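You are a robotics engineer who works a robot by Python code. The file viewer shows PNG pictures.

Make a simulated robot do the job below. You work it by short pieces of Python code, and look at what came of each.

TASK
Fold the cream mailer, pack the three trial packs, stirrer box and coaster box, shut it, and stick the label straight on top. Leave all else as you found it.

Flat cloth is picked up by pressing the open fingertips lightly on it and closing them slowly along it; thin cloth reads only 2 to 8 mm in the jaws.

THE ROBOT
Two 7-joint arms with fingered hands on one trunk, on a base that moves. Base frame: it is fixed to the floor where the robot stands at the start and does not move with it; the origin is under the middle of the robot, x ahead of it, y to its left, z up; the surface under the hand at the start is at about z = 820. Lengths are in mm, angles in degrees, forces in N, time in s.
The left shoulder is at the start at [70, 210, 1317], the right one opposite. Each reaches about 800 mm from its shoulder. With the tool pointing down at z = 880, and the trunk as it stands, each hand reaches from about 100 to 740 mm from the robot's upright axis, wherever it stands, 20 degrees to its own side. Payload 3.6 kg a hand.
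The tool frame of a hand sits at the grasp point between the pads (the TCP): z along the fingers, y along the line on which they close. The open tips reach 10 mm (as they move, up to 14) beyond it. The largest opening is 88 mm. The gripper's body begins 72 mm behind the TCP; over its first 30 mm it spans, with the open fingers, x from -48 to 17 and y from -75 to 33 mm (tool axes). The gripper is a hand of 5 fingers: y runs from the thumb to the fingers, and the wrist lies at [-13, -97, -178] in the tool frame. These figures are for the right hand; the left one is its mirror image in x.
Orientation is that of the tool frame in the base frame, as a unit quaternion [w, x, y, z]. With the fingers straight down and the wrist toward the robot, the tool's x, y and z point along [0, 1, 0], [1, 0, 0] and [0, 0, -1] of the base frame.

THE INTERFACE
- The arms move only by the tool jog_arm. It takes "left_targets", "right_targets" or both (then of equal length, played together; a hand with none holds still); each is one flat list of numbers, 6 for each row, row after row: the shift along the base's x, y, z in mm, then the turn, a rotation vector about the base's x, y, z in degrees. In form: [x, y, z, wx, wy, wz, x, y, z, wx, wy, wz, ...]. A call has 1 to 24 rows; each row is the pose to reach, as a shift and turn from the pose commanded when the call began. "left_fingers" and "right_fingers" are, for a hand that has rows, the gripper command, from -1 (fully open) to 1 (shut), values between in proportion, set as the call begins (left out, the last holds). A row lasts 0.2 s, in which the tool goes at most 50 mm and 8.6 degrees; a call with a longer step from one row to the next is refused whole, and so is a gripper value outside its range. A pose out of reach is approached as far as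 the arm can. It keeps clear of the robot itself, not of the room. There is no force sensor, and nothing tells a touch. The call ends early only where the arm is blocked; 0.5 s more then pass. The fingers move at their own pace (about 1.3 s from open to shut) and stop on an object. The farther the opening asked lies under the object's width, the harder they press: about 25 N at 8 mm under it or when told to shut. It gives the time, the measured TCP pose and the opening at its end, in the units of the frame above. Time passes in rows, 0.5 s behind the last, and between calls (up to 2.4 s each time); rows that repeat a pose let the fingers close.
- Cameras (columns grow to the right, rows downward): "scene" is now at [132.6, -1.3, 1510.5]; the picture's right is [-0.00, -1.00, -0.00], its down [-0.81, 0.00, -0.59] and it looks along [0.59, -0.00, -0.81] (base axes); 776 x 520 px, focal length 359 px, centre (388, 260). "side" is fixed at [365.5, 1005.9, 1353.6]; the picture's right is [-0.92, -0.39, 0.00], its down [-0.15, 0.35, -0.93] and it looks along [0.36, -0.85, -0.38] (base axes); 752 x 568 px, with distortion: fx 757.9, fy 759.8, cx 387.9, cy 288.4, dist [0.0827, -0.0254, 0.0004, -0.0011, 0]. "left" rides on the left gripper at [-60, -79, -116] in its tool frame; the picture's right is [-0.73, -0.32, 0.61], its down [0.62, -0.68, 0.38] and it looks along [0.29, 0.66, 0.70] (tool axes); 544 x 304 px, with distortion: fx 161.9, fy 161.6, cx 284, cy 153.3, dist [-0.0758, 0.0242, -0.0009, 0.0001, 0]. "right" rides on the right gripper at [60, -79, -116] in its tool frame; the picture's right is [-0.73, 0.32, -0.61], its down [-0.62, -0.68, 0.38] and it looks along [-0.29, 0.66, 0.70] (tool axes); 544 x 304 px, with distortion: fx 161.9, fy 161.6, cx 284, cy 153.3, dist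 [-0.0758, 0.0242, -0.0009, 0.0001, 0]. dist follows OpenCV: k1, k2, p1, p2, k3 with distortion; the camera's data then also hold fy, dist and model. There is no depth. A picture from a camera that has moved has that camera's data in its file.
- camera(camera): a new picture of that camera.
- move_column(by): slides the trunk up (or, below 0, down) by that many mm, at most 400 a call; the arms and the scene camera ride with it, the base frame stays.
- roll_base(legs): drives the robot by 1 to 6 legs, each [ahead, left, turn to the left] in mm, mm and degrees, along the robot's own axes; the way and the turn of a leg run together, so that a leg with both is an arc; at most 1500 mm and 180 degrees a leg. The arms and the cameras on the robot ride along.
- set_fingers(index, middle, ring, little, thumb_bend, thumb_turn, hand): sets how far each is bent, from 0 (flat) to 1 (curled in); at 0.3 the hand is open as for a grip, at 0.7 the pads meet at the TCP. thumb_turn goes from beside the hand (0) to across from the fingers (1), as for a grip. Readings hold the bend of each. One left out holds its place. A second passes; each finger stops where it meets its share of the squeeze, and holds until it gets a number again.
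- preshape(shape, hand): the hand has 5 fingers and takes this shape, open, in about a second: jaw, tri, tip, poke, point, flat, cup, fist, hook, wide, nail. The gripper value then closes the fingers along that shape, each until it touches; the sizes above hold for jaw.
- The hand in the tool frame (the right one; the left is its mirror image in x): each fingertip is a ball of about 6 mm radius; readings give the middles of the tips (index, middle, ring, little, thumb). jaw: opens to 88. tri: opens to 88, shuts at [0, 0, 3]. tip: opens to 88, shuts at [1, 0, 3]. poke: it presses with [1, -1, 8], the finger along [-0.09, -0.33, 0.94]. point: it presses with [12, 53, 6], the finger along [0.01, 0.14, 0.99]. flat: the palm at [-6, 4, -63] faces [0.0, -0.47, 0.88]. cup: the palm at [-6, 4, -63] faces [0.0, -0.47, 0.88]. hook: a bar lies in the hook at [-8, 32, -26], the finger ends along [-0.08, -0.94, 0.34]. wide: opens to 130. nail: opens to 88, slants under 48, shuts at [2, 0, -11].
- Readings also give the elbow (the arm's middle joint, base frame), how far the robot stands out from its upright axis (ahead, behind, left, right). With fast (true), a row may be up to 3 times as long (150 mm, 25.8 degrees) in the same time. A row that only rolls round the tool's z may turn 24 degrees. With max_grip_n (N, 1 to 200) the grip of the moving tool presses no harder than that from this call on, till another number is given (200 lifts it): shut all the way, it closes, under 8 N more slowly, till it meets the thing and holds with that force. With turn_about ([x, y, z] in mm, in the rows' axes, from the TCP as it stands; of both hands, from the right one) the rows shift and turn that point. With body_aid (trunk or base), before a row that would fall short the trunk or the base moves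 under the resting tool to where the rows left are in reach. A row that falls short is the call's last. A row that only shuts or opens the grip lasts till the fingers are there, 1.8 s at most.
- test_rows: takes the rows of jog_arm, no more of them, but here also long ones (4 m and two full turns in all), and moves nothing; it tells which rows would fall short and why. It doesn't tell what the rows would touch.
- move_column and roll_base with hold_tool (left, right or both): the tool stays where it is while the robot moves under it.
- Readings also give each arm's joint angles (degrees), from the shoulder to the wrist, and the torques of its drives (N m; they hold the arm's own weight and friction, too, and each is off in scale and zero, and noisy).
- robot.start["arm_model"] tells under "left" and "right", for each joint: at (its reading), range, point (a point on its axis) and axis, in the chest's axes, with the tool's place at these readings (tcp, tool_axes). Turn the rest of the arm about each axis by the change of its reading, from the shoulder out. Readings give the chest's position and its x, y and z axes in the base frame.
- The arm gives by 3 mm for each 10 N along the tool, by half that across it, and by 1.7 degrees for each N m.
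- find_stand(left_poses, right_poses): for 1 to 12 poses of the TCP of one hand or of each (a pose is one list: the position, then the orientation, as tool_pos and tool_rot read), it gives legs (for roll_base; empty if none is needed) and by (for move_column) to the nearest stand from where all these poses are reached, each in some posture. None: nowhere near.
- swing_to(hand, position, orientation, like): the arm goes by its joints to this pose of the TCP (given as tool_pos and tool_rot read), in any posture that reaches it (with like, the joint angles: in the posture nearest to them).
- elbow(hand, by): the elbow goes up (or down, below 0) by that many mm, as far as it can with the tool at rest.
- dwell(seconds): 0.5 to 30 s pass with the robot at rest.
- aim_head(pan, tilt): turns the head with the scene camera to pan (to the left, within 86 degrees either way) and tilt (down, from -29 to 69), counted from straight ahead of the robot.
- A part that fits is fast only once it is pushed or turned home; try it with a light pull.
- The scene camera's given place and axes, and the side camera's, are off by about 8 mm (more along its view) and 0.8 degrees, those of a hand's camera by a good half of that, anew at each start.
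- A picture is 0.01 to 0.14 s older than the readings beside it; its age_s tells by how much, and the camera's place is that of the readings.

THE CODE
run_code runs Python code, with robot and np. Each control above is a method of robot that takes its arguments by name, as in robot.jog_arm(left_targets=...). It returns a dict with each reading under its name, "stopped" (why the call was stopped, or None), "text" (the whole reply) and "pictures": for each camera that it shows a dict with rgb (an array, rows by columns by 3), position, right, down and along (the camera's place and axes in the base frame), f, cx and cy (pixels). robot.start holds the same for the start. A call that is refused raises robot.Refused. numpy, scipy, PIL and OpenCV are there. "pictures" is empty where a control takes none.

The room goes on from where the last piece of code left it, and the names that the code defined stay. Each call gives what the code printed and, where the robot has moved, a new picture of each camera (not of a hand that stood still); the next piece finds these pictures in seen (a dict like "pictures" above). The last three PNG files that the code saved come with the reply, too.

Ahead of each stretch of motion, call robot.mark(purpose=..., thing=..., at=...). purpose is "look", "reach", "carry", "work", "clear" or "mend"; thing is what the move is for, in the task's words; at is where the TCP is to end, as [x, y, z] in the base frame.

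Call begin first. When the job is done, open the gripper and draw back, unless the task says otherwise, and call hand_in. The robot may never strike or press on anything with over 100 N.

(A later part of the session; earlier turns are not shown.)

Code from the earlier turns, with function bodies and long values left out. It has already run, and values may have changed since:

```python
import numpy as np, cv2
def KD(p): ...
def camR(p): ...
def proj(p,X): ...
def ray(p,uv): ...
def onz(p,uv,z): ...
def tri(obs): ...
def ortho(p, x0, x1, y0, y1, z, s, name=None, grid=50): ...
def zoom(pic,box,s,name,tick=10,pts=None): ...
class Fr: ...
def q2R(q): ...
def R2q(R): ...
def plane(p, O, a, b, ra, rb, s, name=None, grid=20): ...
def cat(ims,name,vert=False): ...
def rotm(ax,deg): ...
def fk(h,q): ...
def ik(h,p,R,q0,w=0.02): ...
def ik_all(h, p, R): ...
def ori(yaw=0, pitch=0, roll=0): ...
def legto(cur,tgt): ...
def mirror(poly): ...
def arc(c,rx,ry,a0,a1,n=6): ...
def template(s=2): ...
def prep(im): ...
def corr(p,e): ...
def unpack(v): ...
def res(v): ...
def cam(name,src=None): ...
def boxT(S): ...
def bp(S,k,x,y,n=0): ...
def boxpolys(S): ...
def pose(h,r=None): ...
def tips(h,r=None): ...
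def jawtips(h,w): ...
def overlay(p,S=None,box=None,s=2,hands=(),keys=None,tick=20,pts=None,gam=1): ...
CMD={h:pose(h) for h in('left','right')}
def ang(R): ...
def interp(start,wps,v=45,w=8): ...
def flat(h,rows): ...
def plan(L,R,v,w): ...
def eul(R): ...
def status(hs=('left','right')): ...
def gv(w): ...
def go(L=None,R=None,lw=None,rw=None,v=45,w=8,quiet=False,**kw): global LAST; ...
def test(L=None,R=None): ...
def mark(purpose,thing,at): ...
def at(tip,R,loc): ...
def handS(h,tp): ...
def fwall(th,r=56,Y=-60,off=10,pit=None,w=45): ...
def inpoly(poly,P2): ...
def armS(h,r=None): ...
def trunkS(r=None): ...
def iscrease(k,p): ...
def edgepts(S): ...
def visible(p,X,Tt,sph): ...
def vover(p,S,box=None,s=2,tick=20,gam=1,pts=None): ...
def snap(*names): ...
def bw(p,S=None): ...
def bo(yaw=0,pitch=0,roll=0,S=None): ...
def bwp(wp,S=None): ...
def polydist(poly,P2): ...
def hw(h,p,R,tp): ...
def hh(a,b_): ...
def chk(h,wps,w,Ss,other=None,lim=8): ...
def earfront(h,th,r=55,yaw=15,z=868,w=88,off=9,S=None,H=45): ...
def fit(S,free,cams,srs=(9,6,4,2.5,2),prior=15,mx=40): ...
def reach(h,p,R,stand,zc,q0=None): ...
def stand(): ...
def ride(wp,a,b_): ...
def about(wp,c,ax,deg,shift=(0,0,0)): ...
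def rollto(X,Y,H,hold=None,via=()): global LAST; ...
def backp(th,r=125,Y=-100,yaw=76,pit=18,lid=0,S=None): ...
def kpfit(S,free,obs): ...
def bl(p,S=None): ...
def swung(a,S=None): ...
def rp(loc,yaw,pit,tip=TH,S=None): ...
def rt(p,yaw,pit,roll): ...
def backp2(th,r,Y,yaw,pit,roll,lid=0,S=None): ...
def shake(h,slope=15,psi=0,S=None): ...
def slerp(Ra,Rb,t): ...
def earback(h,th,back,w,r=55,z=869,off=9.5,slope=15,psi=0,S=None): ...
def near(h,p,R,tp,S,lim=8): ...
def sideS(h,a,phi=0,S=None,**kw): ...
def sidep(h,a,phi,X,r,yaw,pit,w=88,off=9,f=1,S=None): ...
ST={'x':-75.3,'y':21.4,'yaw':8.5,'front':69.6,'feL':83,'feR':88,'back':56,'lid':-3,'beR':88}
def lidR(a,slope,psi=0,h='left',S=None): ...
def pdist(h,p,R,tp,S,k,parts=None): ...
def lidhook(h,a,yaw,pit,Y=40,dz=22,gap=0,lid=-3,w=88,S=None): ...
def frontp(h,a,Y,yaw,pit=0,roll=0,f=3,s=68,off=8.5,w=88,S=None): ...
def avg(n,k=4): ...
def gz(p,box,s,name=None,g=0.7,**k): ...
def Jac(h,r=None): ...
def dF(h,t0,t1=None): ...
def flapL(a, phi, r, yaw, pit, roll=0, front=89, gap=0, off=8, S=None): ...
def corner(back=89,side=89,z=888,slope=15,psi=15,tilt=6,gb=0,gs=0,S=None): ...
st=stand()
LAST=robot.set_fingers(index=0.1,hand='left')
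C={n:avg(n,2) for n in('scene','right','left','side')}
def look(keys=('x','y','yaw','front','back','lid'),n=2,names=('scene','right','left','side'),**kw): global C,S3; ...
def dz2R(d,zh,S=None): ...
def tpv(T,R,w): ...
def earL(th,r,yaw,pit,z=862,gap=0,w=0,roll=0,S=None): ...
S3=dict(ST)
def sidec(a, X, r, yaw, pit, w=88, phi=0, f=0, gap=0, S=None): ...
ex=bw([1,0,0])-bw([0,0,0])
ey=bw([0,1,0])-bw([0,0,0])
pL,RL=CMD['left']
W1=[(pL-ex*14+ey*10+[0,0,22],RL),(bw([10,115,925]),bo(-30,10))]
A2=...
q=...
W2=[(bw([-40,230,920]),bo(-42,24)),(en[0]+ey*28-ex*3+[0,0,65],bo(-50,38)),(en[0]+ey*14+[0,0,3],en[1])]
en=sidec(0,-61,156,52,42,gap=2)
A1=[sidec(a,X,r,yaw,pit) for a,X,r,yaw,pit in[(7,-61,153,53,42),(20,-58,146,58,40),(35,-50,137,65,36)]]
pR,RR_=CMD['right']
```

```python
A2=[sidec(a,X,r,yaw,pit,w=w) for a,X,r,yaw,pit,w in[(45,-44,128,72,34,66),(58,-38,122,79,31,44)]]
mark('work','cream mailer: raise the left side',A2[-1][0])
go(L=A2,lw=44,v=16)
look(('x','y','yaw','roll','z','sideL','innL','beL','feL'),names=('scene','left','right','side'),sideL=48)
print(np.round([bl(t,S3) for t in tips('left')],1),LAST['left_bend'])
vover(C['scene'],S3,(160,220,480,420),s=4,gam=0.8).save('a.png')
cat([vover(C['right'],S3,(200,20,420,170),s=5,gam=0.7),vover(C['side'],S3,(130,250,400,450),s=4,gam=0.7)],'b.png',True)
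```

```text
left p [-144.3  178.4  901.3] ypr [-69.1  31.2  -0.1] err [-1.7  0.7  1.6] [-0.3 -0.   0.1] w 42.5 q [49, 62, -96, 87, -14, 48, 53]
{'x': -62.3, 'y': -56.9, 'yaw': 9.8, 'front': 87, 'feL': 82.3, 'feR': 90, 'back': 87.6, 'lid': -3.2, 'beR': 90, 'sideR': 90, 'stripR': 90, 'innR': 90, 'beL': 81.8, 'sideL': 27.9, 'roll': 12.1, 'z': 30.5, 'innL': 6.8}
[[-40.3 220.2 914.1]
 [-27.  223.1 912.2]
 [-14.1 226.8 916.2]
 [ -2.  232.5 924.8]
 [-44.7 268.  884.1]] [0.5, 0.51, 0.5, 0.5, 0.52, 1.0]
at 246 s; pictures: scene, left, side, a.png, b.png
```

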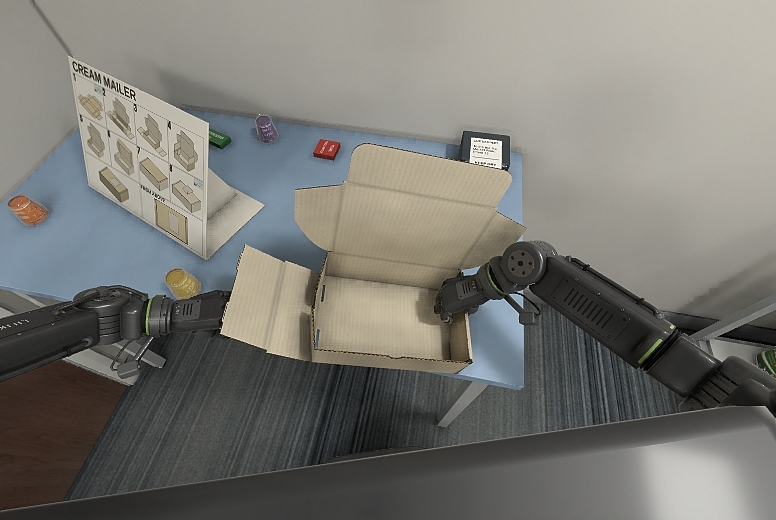

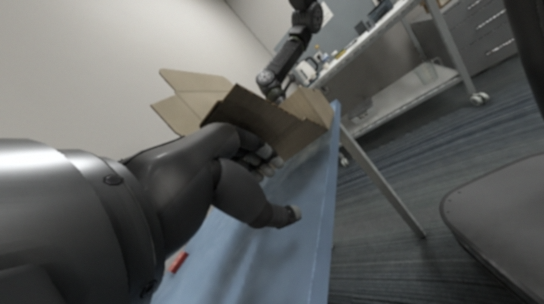

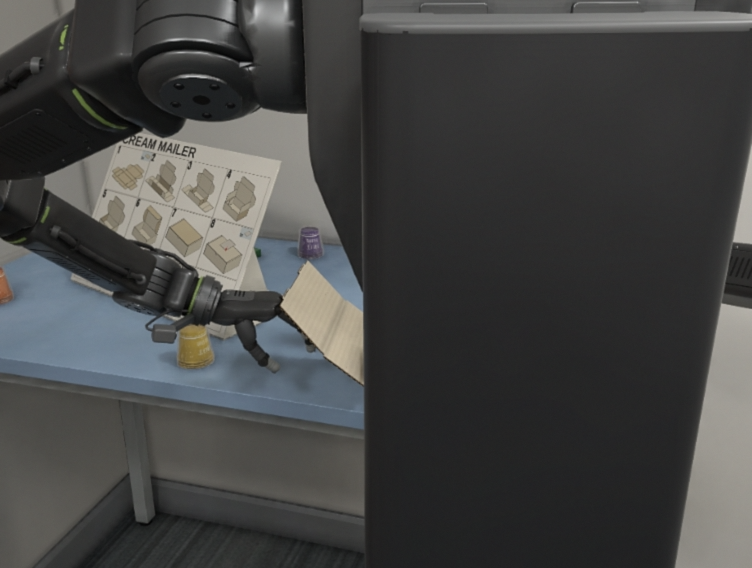

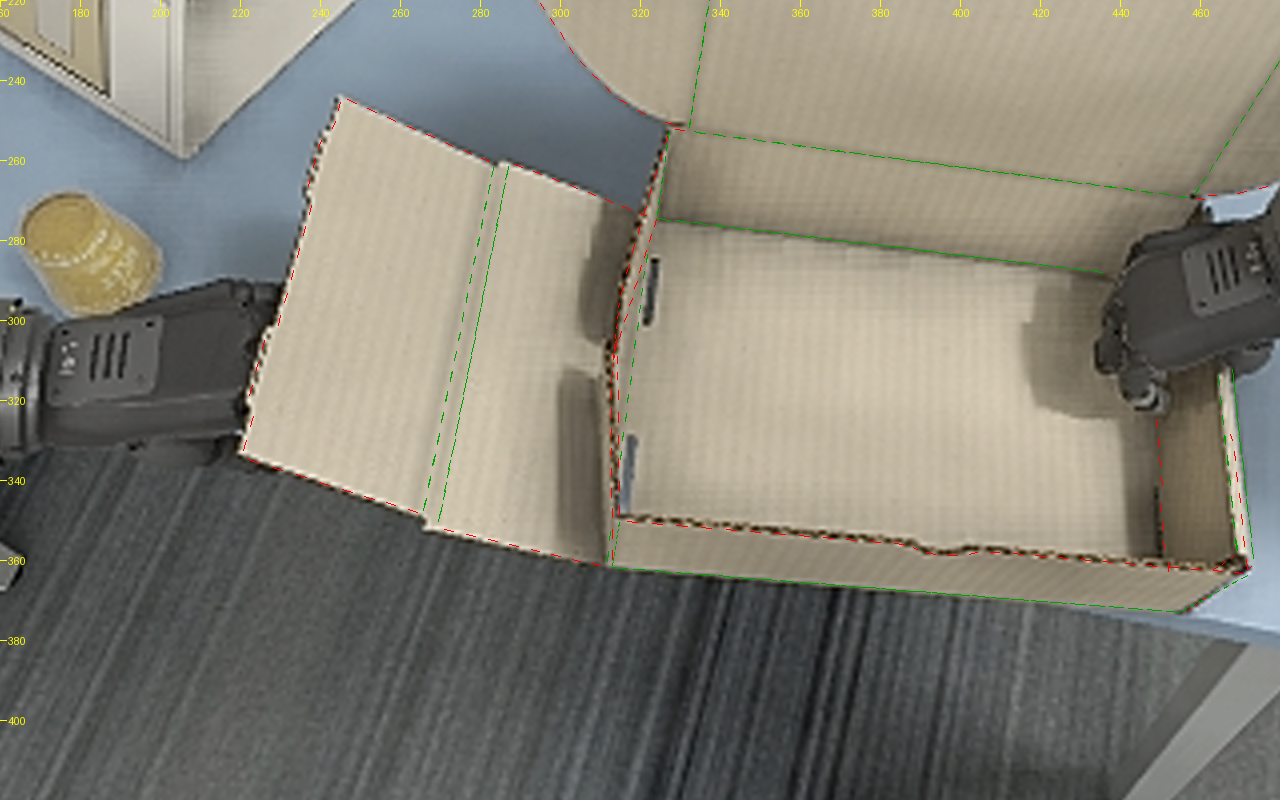

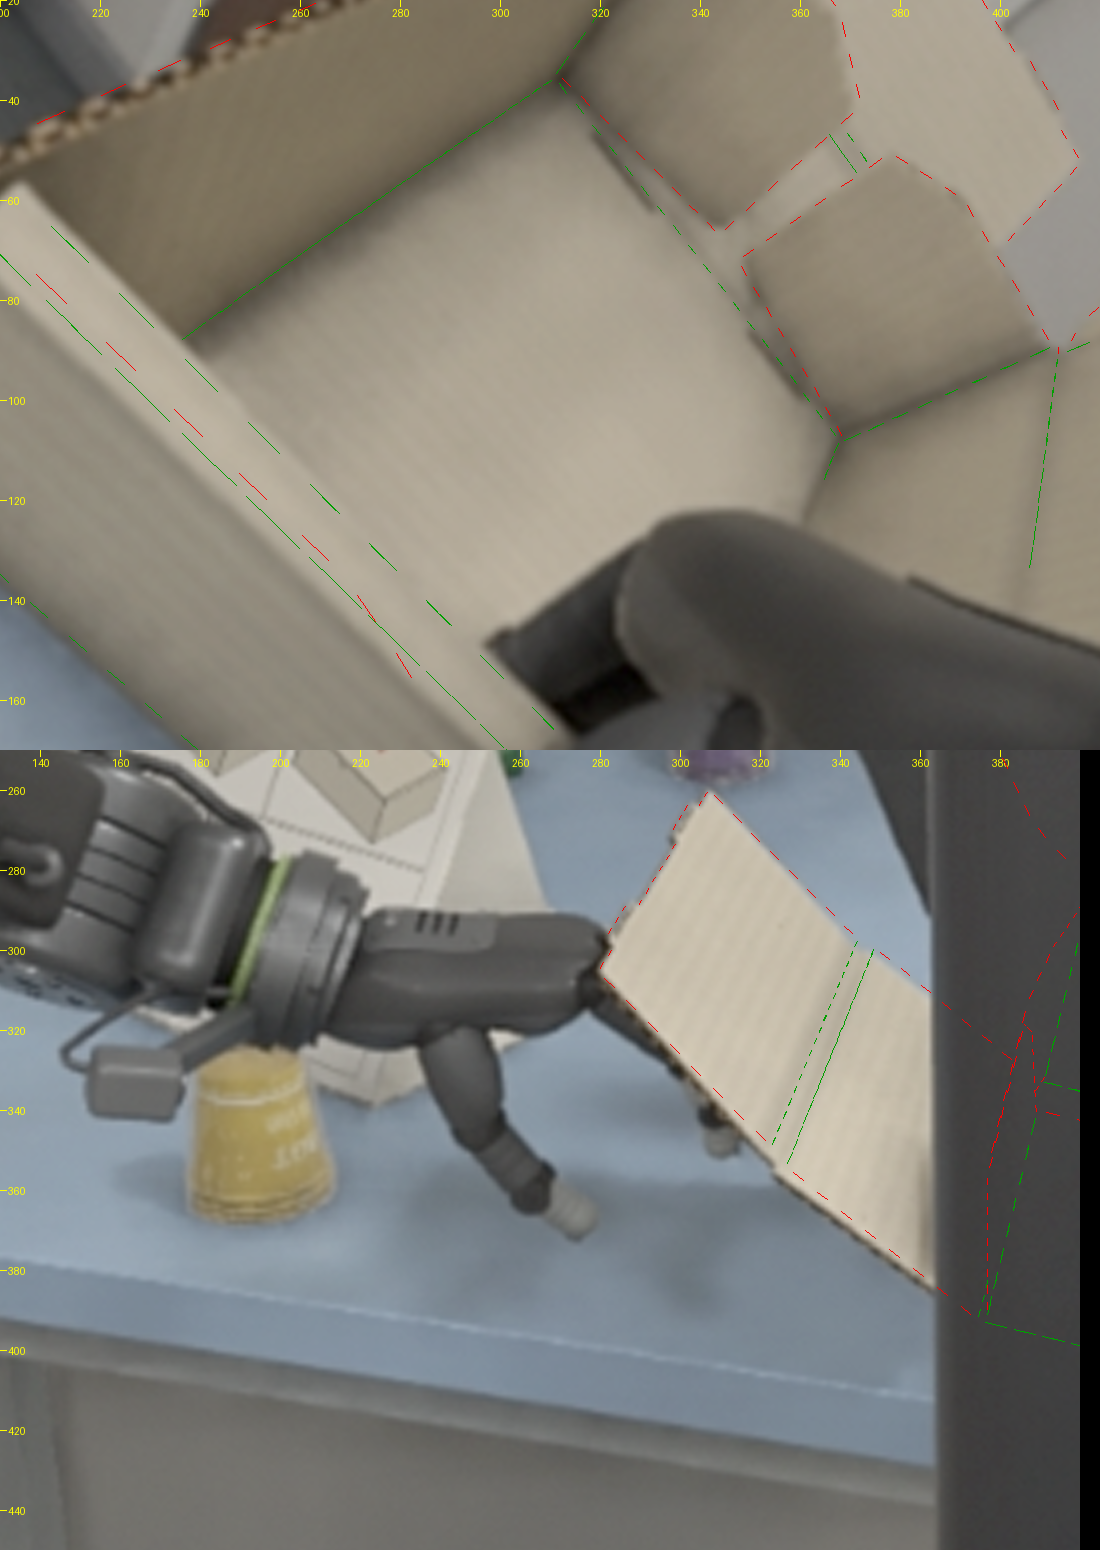

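```python
ST.update(x=-62.5,y=-54,yaw=9.8); pR,RR_=CMD['right']
pin=(bw([5,-30,826]),bo(52,0.5))
Rw=[(pR+[0,0,7],RR_,8),(pR-ey*8+[0,0,45],RR_,20),(pR-ey*2+[0,0,78],RR_),(bw([8,-50,922]),bo(68,0.5)),(bw([5,-32,880]),bo(54,0.5)),(*pin,14)]
chk('right',interp(CMD['right'],Rw)[2:],[40]+[88]*30,S3,lim=8)
mark('mend','cream mailer: press the base flat',pin[0])
go(R=Rw,rw=88)
look(('x','y','yaw','sideL','innL','beL','feL','innR'),names=('scene','left','right','side'),sideL=52,roll=0,z=0,x=-62.5,y=-54)
print(np.round([bl(t,S3) for t in tips('left')],1),LAST['left_bend'])
vover(C['scene'],S3,(200,220,520,420),s=4,gam=0.8).save('a.png')
cat([vover(C['right'],S3,s=2,gam=0.7),vover(C['side'],S3,(130,250,400,450),s=4,gam=0.7)],'b.png',True)
```

```text
0 [ -28 -188  887] [] | hands middle/index 302
1 [ -29 -182  920] [] | hands index/index 288
2 [ -33 -162  920] [] | hands index/index 268
3 [ -37 -142  921] [] | hands index/index 249
4 [ -42 -122  922] [] | hands index/middle 230
5 [ -46 -102  922] [] | hands index/middle 212
6 [-49 -93 901] [] | hands index/middle 206
7 [-52 -85 880] [] | hands index/middle 201
8 [-52 -84 866] ['base:index+2'] | hands index/middle 201
9 [-52 -84 853] ['base:ring+-6'] | hands index/middle 201
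10 [-52 -83 840] ['base:thumb+-8'] | hands index/middle 202
11 [-52 -83 826] ['base:thumb--9', 'table:middle -3'] | hands index/middle 204
STOPPED stopped in row 13 (right hand): the arm was blocked; the commanded pose is now the measured one
right p [-53.2 -79.1 879.7] ypr [64.1 -3.5  4.2] err [0. 0. 0.] [0. 0. 0.] w 87.0 q [6, 30, -36, 114, 34, -65, -3]
{'x': -56.4, 'y': -58.3, 'yaw': 7.2, 'front': 87, 'feL': 91.9, 'feR': 90, 'back': 87.6, 'lid': -3.2, 'beR': 90, 'sideR': 90, 'stripR': 90, 'innR': 81.9, 'beL': 74.4, 'sideL': 46.4, 'roll': 0, 'z': 0, 'innL': 9.5}
[[-52.9 221.9 911.8]
 [-40.  224.4 910.5]
 [-27.  229.7 913.8]
 [-15.1 236.  922.5]
 [-59.5 269.6 882. ]] [0.5, 0.5, 0.5, 0.5, 0.51, 1.0]
at 249 s; pictures: scene, right, side, a.png, b.png
```

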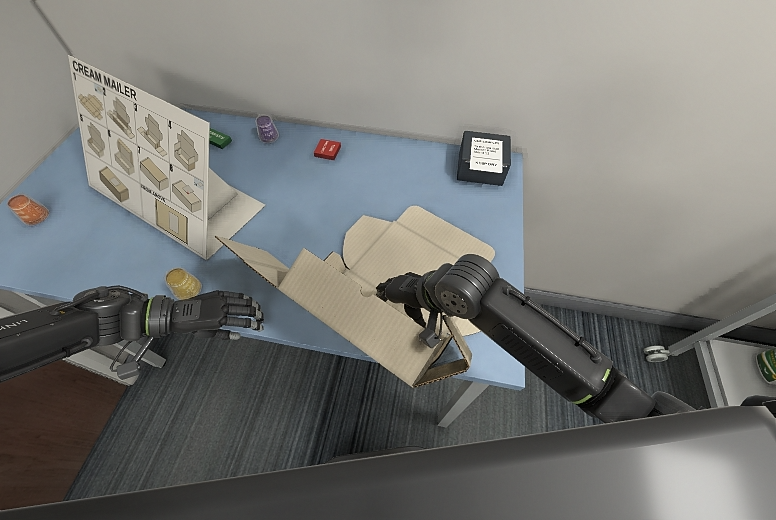

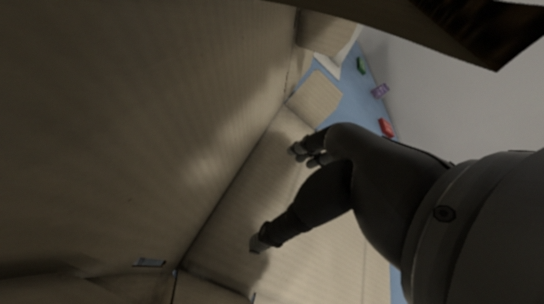

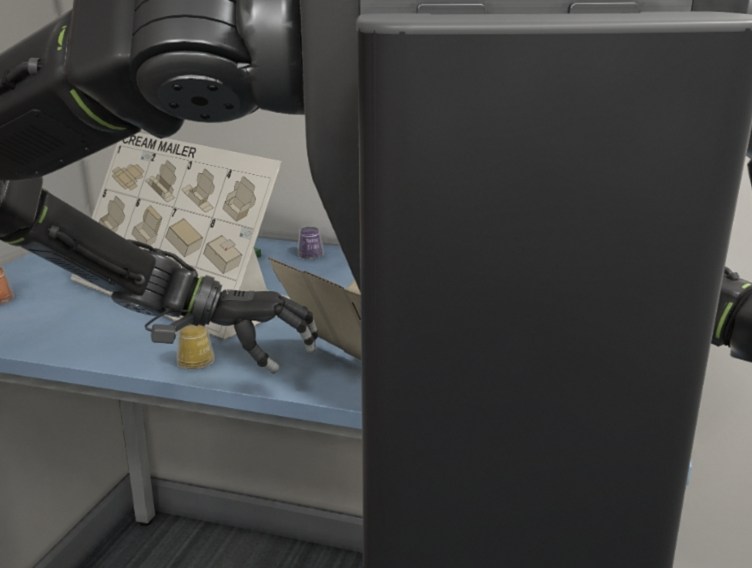

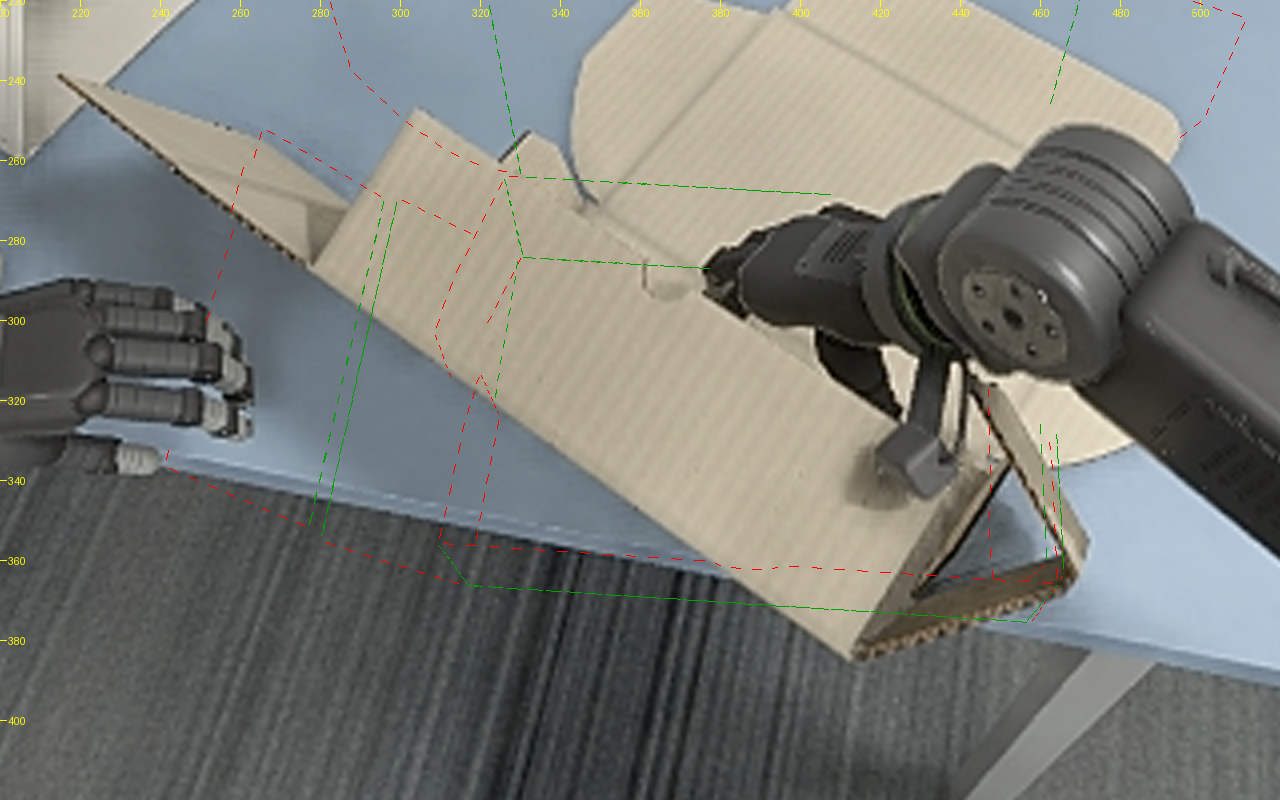

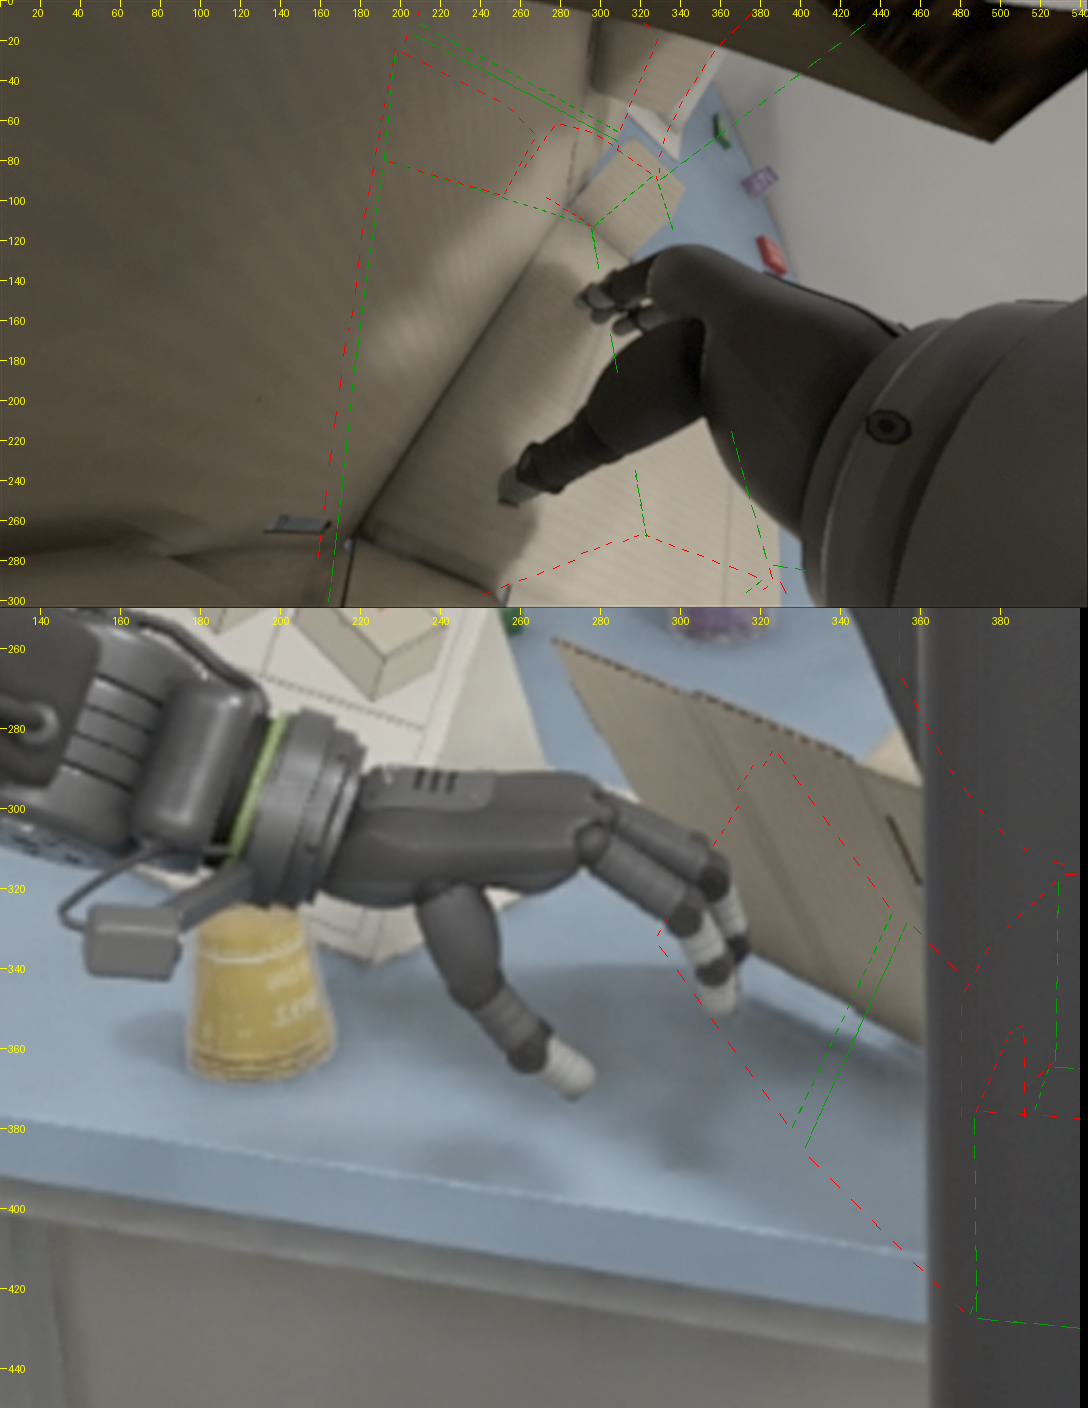

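```python
C={k:avg(k,3) for k in('scene','left','right','side')}
gz(C['scene'],(180,110,620,460),4,'a.png',g=0.8,tick=20)
cat([gz(C['left'],(0,0,544,304),3,tick=20),gz(C['right'],(0,0,544,304),3,g=0.5,tick=20)],'b.png',True)
gz(C['scene'],(440,150,776,520),4,'c.png',g=0.7,tick=20)
print(LAST['text'][:600]); print(LAST['right_joint torques'])
```

```text
t: 249.1
left_tool_pos: [825.2, 234.3, 899.1]
left_tool_rot: [0.228, 0.825, -0.498, -0.14]
left_width: 43.4
left_shape: jaw
left_bend: [0.5, 0.5, 0.5, 0.5, 0.51, 1.0]
left_fingertips: [[-4.5, 28.2, 2.2], [8.6, 28.1, 3.6], [22.5, 28.1, -0.4], [35.5, 29.8, -9.5], [0.5, -28.2, 3.0]]
left_joint angles: [49.4, 61.6, -95.6, 87.2, -14.6, 47.8, 53.6]
left_joint torques: [9.05, 4.66, 3.27, 1.04, 0.31, 0.61, 0.13]
left_elbow: [994.6, 520.0, 1204.9]
right_tool_pos: [577.9, 115.9, 879.7]
right_tool_rot: [-0.046, 0.813, 0.58, 0.012]
right_width: 87.0
right_shape: jaw
right_bend: [0.31, 0.31, 0.31, 0.33, 0.
[5.33, 2.37, 2.23, 2.02, -0.17, 0.54, -0.2]
at 249 s; pictures: a.png, b.png, c.png
```

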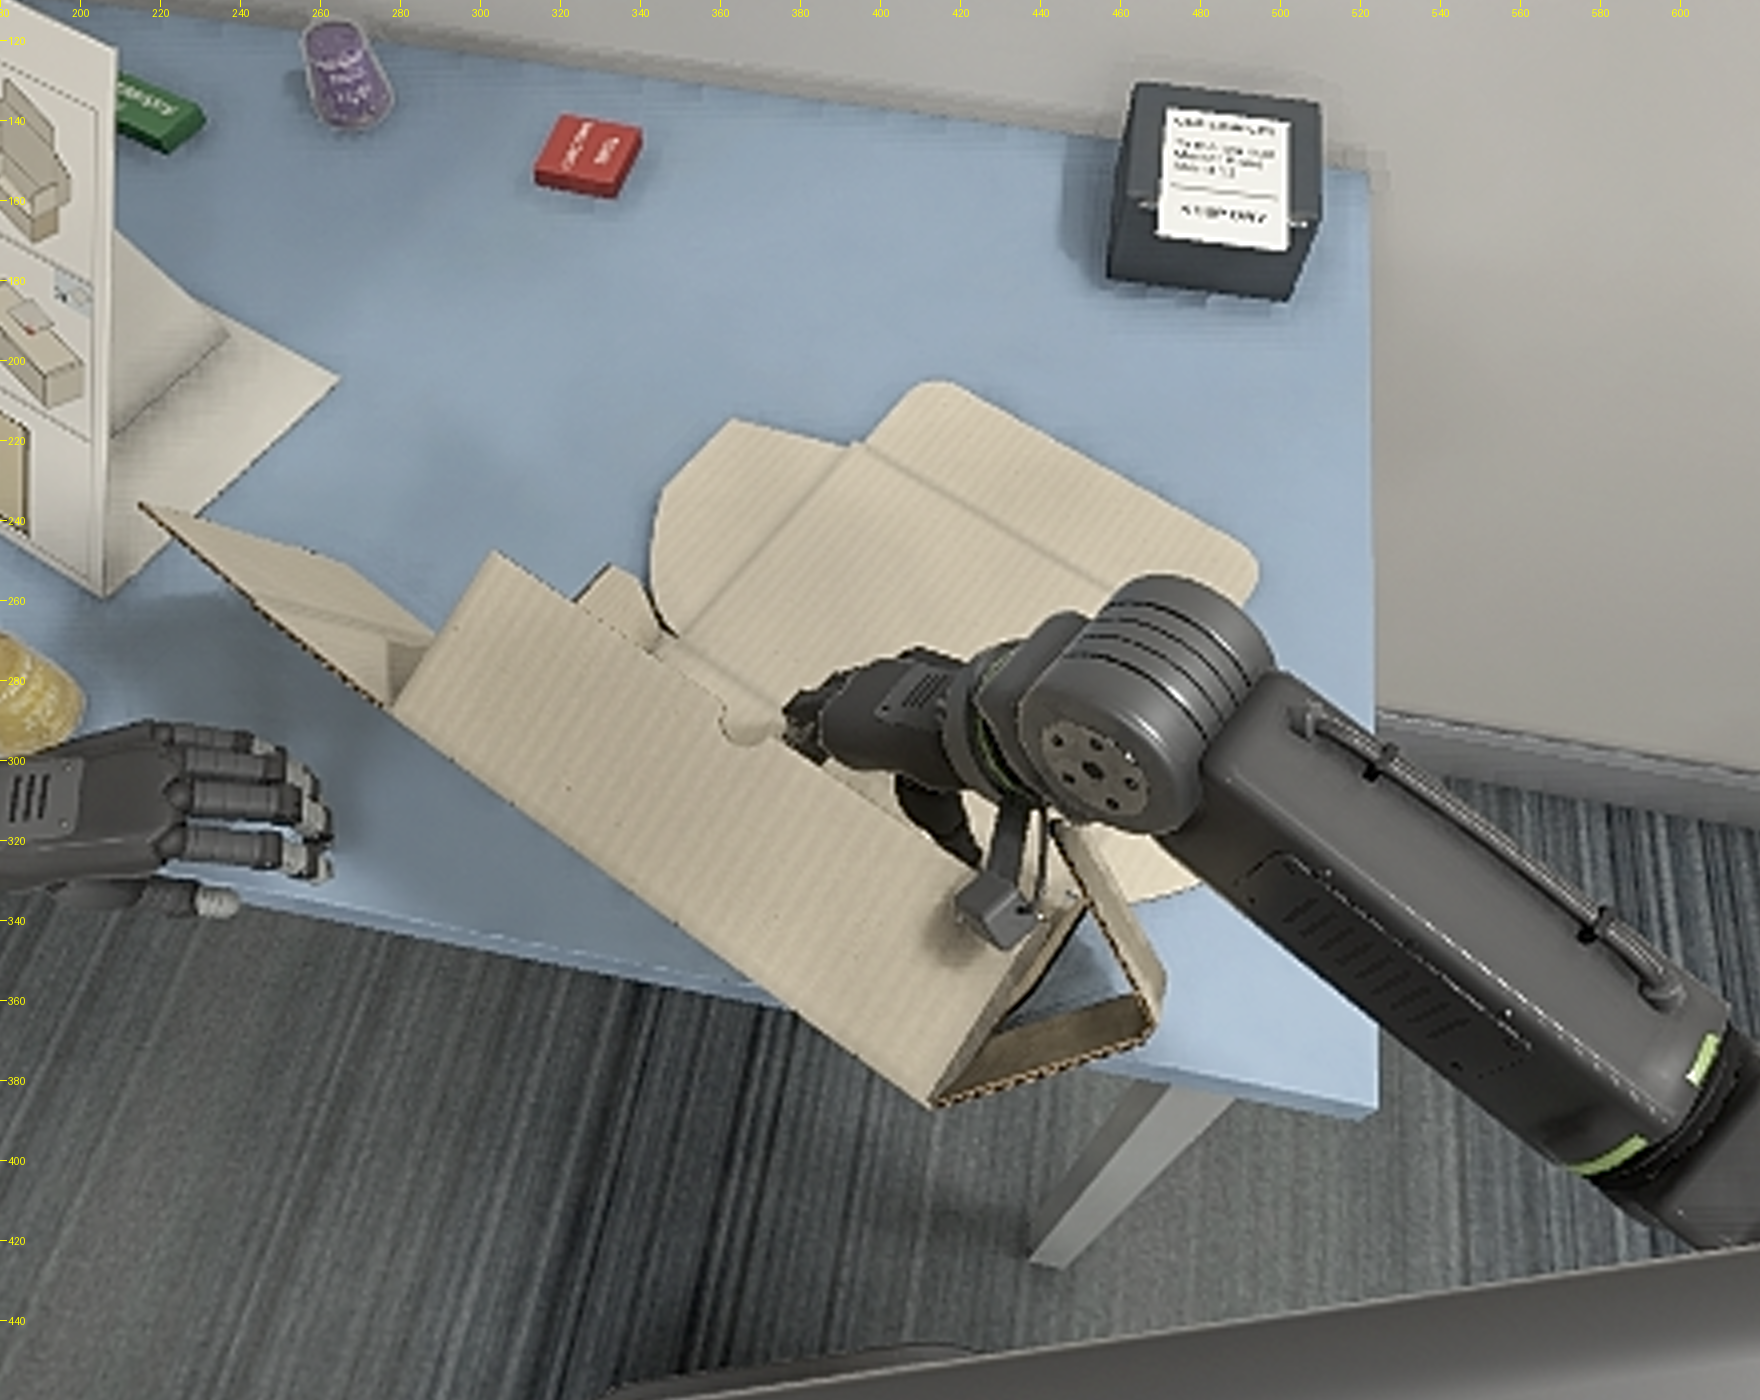

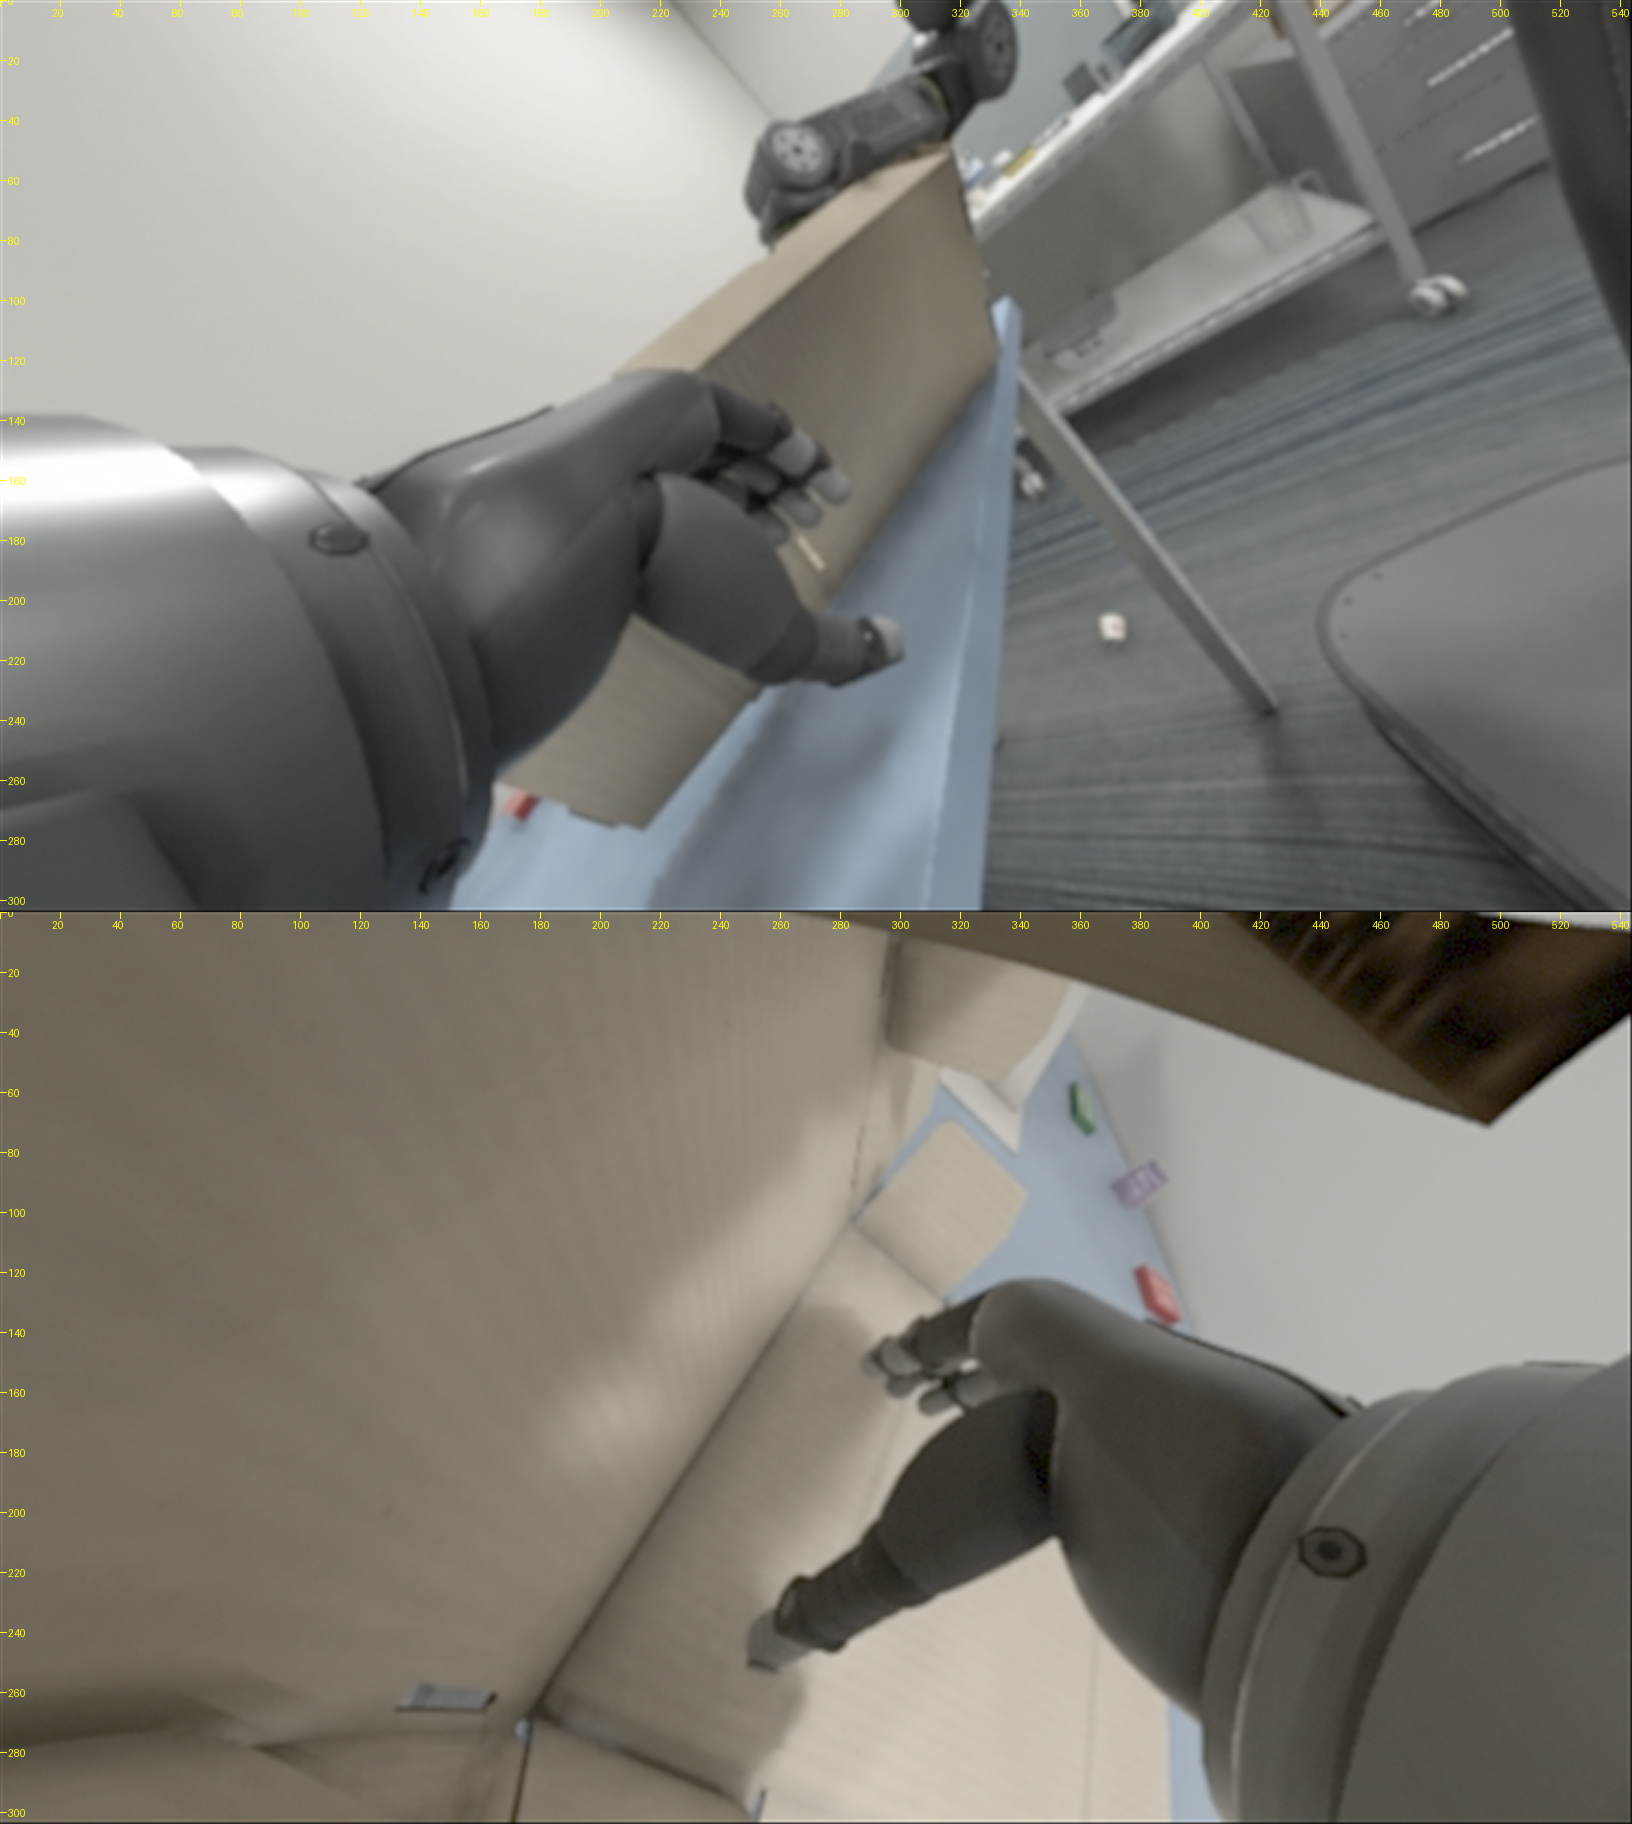

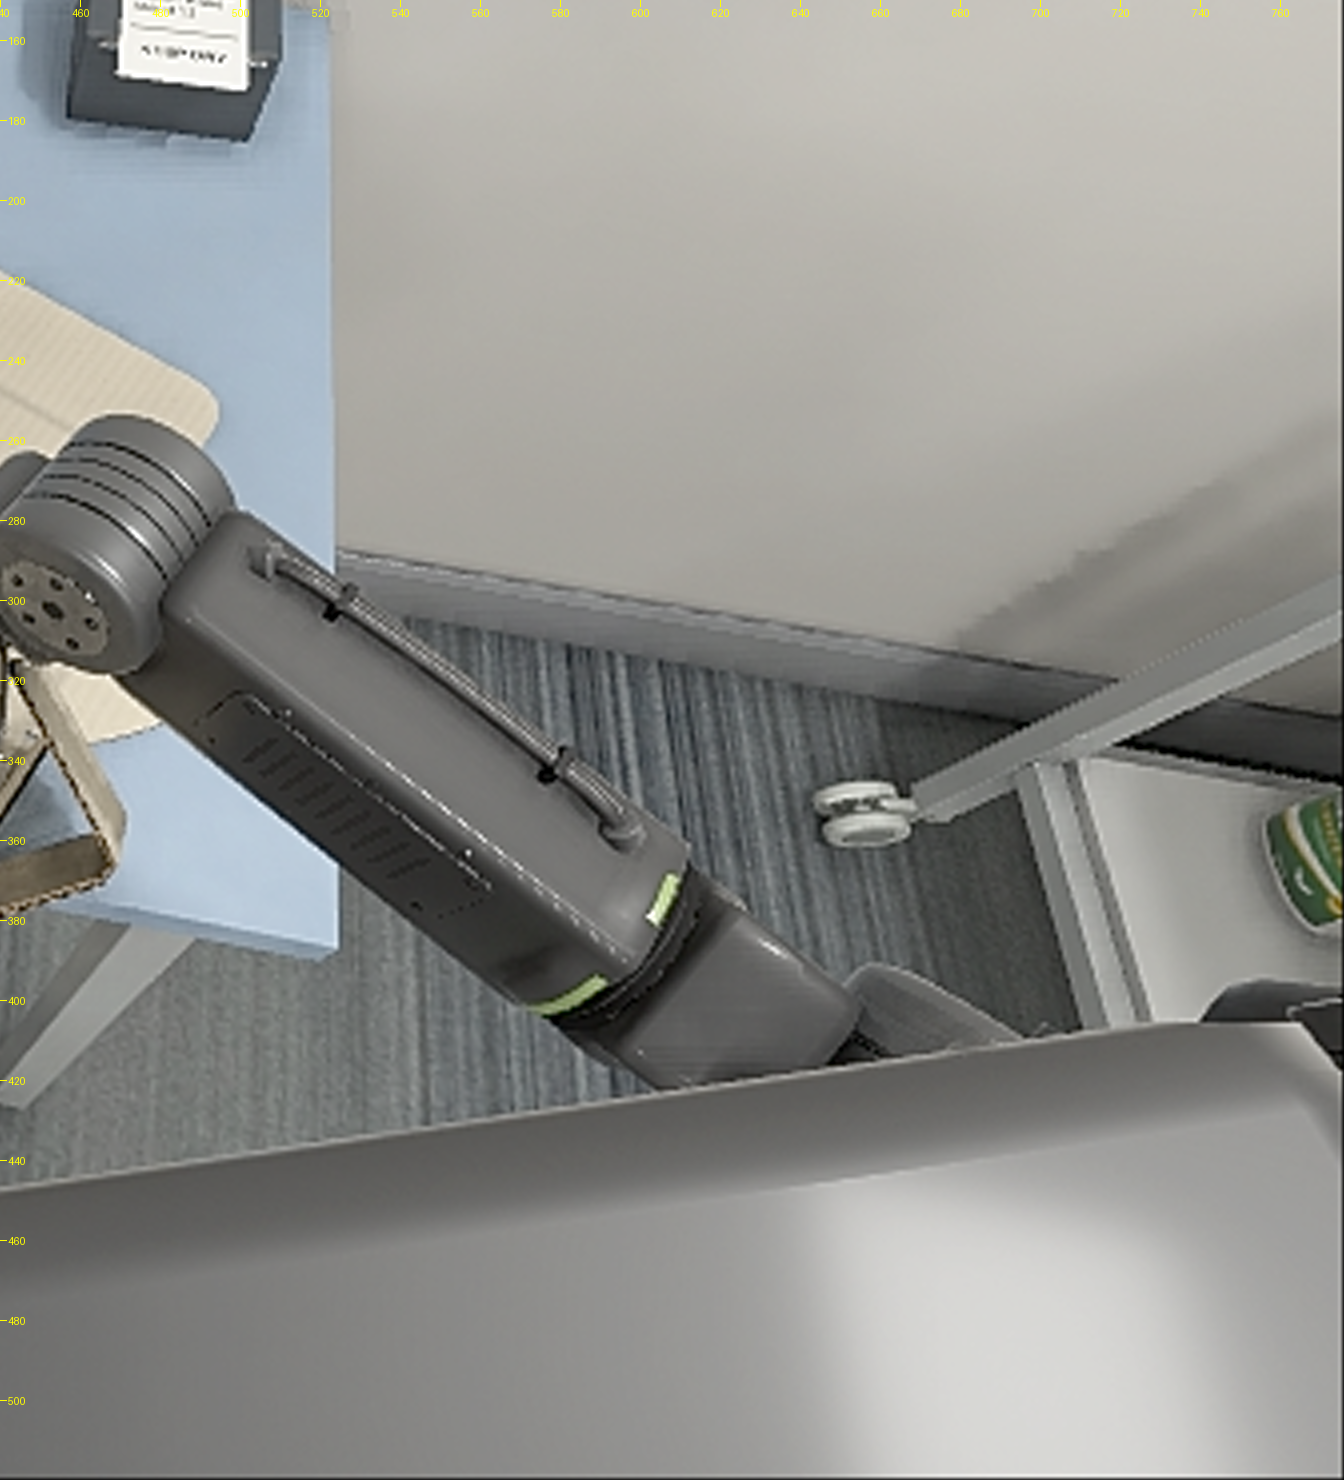

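```python
sc=C['scene']
S6={**ST,'x':-60,'y':-40,'yaw':-22,'tilt':90,'z':87,'roll':0,'front':88,'back':88,'lid':0,'sideL':20,'innL':5,'sideR':50,'stripR':45,'innR':50}
obs=[(sc,('front',-87,130,-1.5),(278,287)),(sc,('front',-87,-130,-1.5),(413,386)),(sc,('front',-165,130,-1.5),(304,247.5)),(sc,('front',-165,-130,-1.5),(451,335)),(sc,('wingL',302,190,1.5),(363,214.5)),(sc,('wingL',238,190,1.5),(346,232)),(sc,('innL',-81,293),(215,236)),(sc,('sideR',-87,-210),(467,369)),(sc,('innR',-81,-293),(444,316))]
S6=kpfit(S6,['x','y','yaw','tilt','front','back','sideL','sideR','innR'],obs); print(S6)
S6=fit(S6,['x','y','yaw','tilt','z','front','back','lid','sideL','innL','sideR','stripR','innR','feL','beL'],list(C.values())); print(S6)
vover(sc,S6,(200,190,520,420),s=5,gam=0.8).save('a.png')
cat([vover(C['left'],S6,s=2,gam=0.7),vover(C['right'],S6,s=2,gam=0.5)],'b.png',True)
for k,x,y in[('base',87,130),('base',87,-130),('base',-87,130),('base',-87,-130),('front',-165,130),('front',-165,-130),('tuck',405,100),('tuck',405,-100),('wingR',302,-190),('innL',87,293),('sideR',87,-210),('innR',81,-293)]: print(k,x,y,np.round(bp(S6,k,x,y)))
print('cup',onz(C['left'],(371,209),20))
print(near('right',*pose('right'),LAST['right_fingertips'],S6,25),near('left',*pose('left'),LAST['left_fingertips'],S6,25))
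```

```text
res 8.1
{'x': -112.9, 'y': -16.4, 'yaw': -24.6, 'front': 93.7, 'feL': 81, 'feR': 90, 'back': 67.0, 'lid': 0, 'beR': 90, 'sideR': 50.2, 'stripR': 45, 'innR': 55.5, 'beL': 84, 'tilt': 64.0, 'z': 87, 'roll': 0, 'sideL': 0.6, 'innL': 5}
{'x': -110.7, 'y': -14.8, 'yaw': -24.6, 'front': 94.9, 'feL': 84.5, 'feR': 90, 'back': 67.2, 'lid': -6.6, 'beR': 90, 'sideR': 51.9, 'stripR': 46.1, 'innR': 54.8, 'beL': 83.9, 'tilt': 62.4, 'z': 84.6, 'roll': 0, 'sideL': 4.0, 'innL': -0.3}
base 87 130 [-20.  87. 829.]
base 87 -130 [-128. -150.  829.]
base -87 130 [-93. 120. 983.]
base -87 -130 [-201. -116.  983.]
front -165 130 [ -28.   90. 1013.]
front -165 -130 [-136. -146. 1013.]
tuck 405 100 [256. -73. 828.]
tuck 405 -100 [ 173. -255.  828.]
wingR 302 -190 [  42. -294.  831.]
innL 87 293 [ 56. 231. 834.]
sideR 87 -210 [-100. -218.  857.]
innR 81 -293 [ -40. -170.  882.]
cup [[ 148.73 -490.15   20.  ]]
['front:cam+-14', 'feR:cam+6', 'innR:cam+0'] []
at 249 s; pictures: a.png, b.png
```

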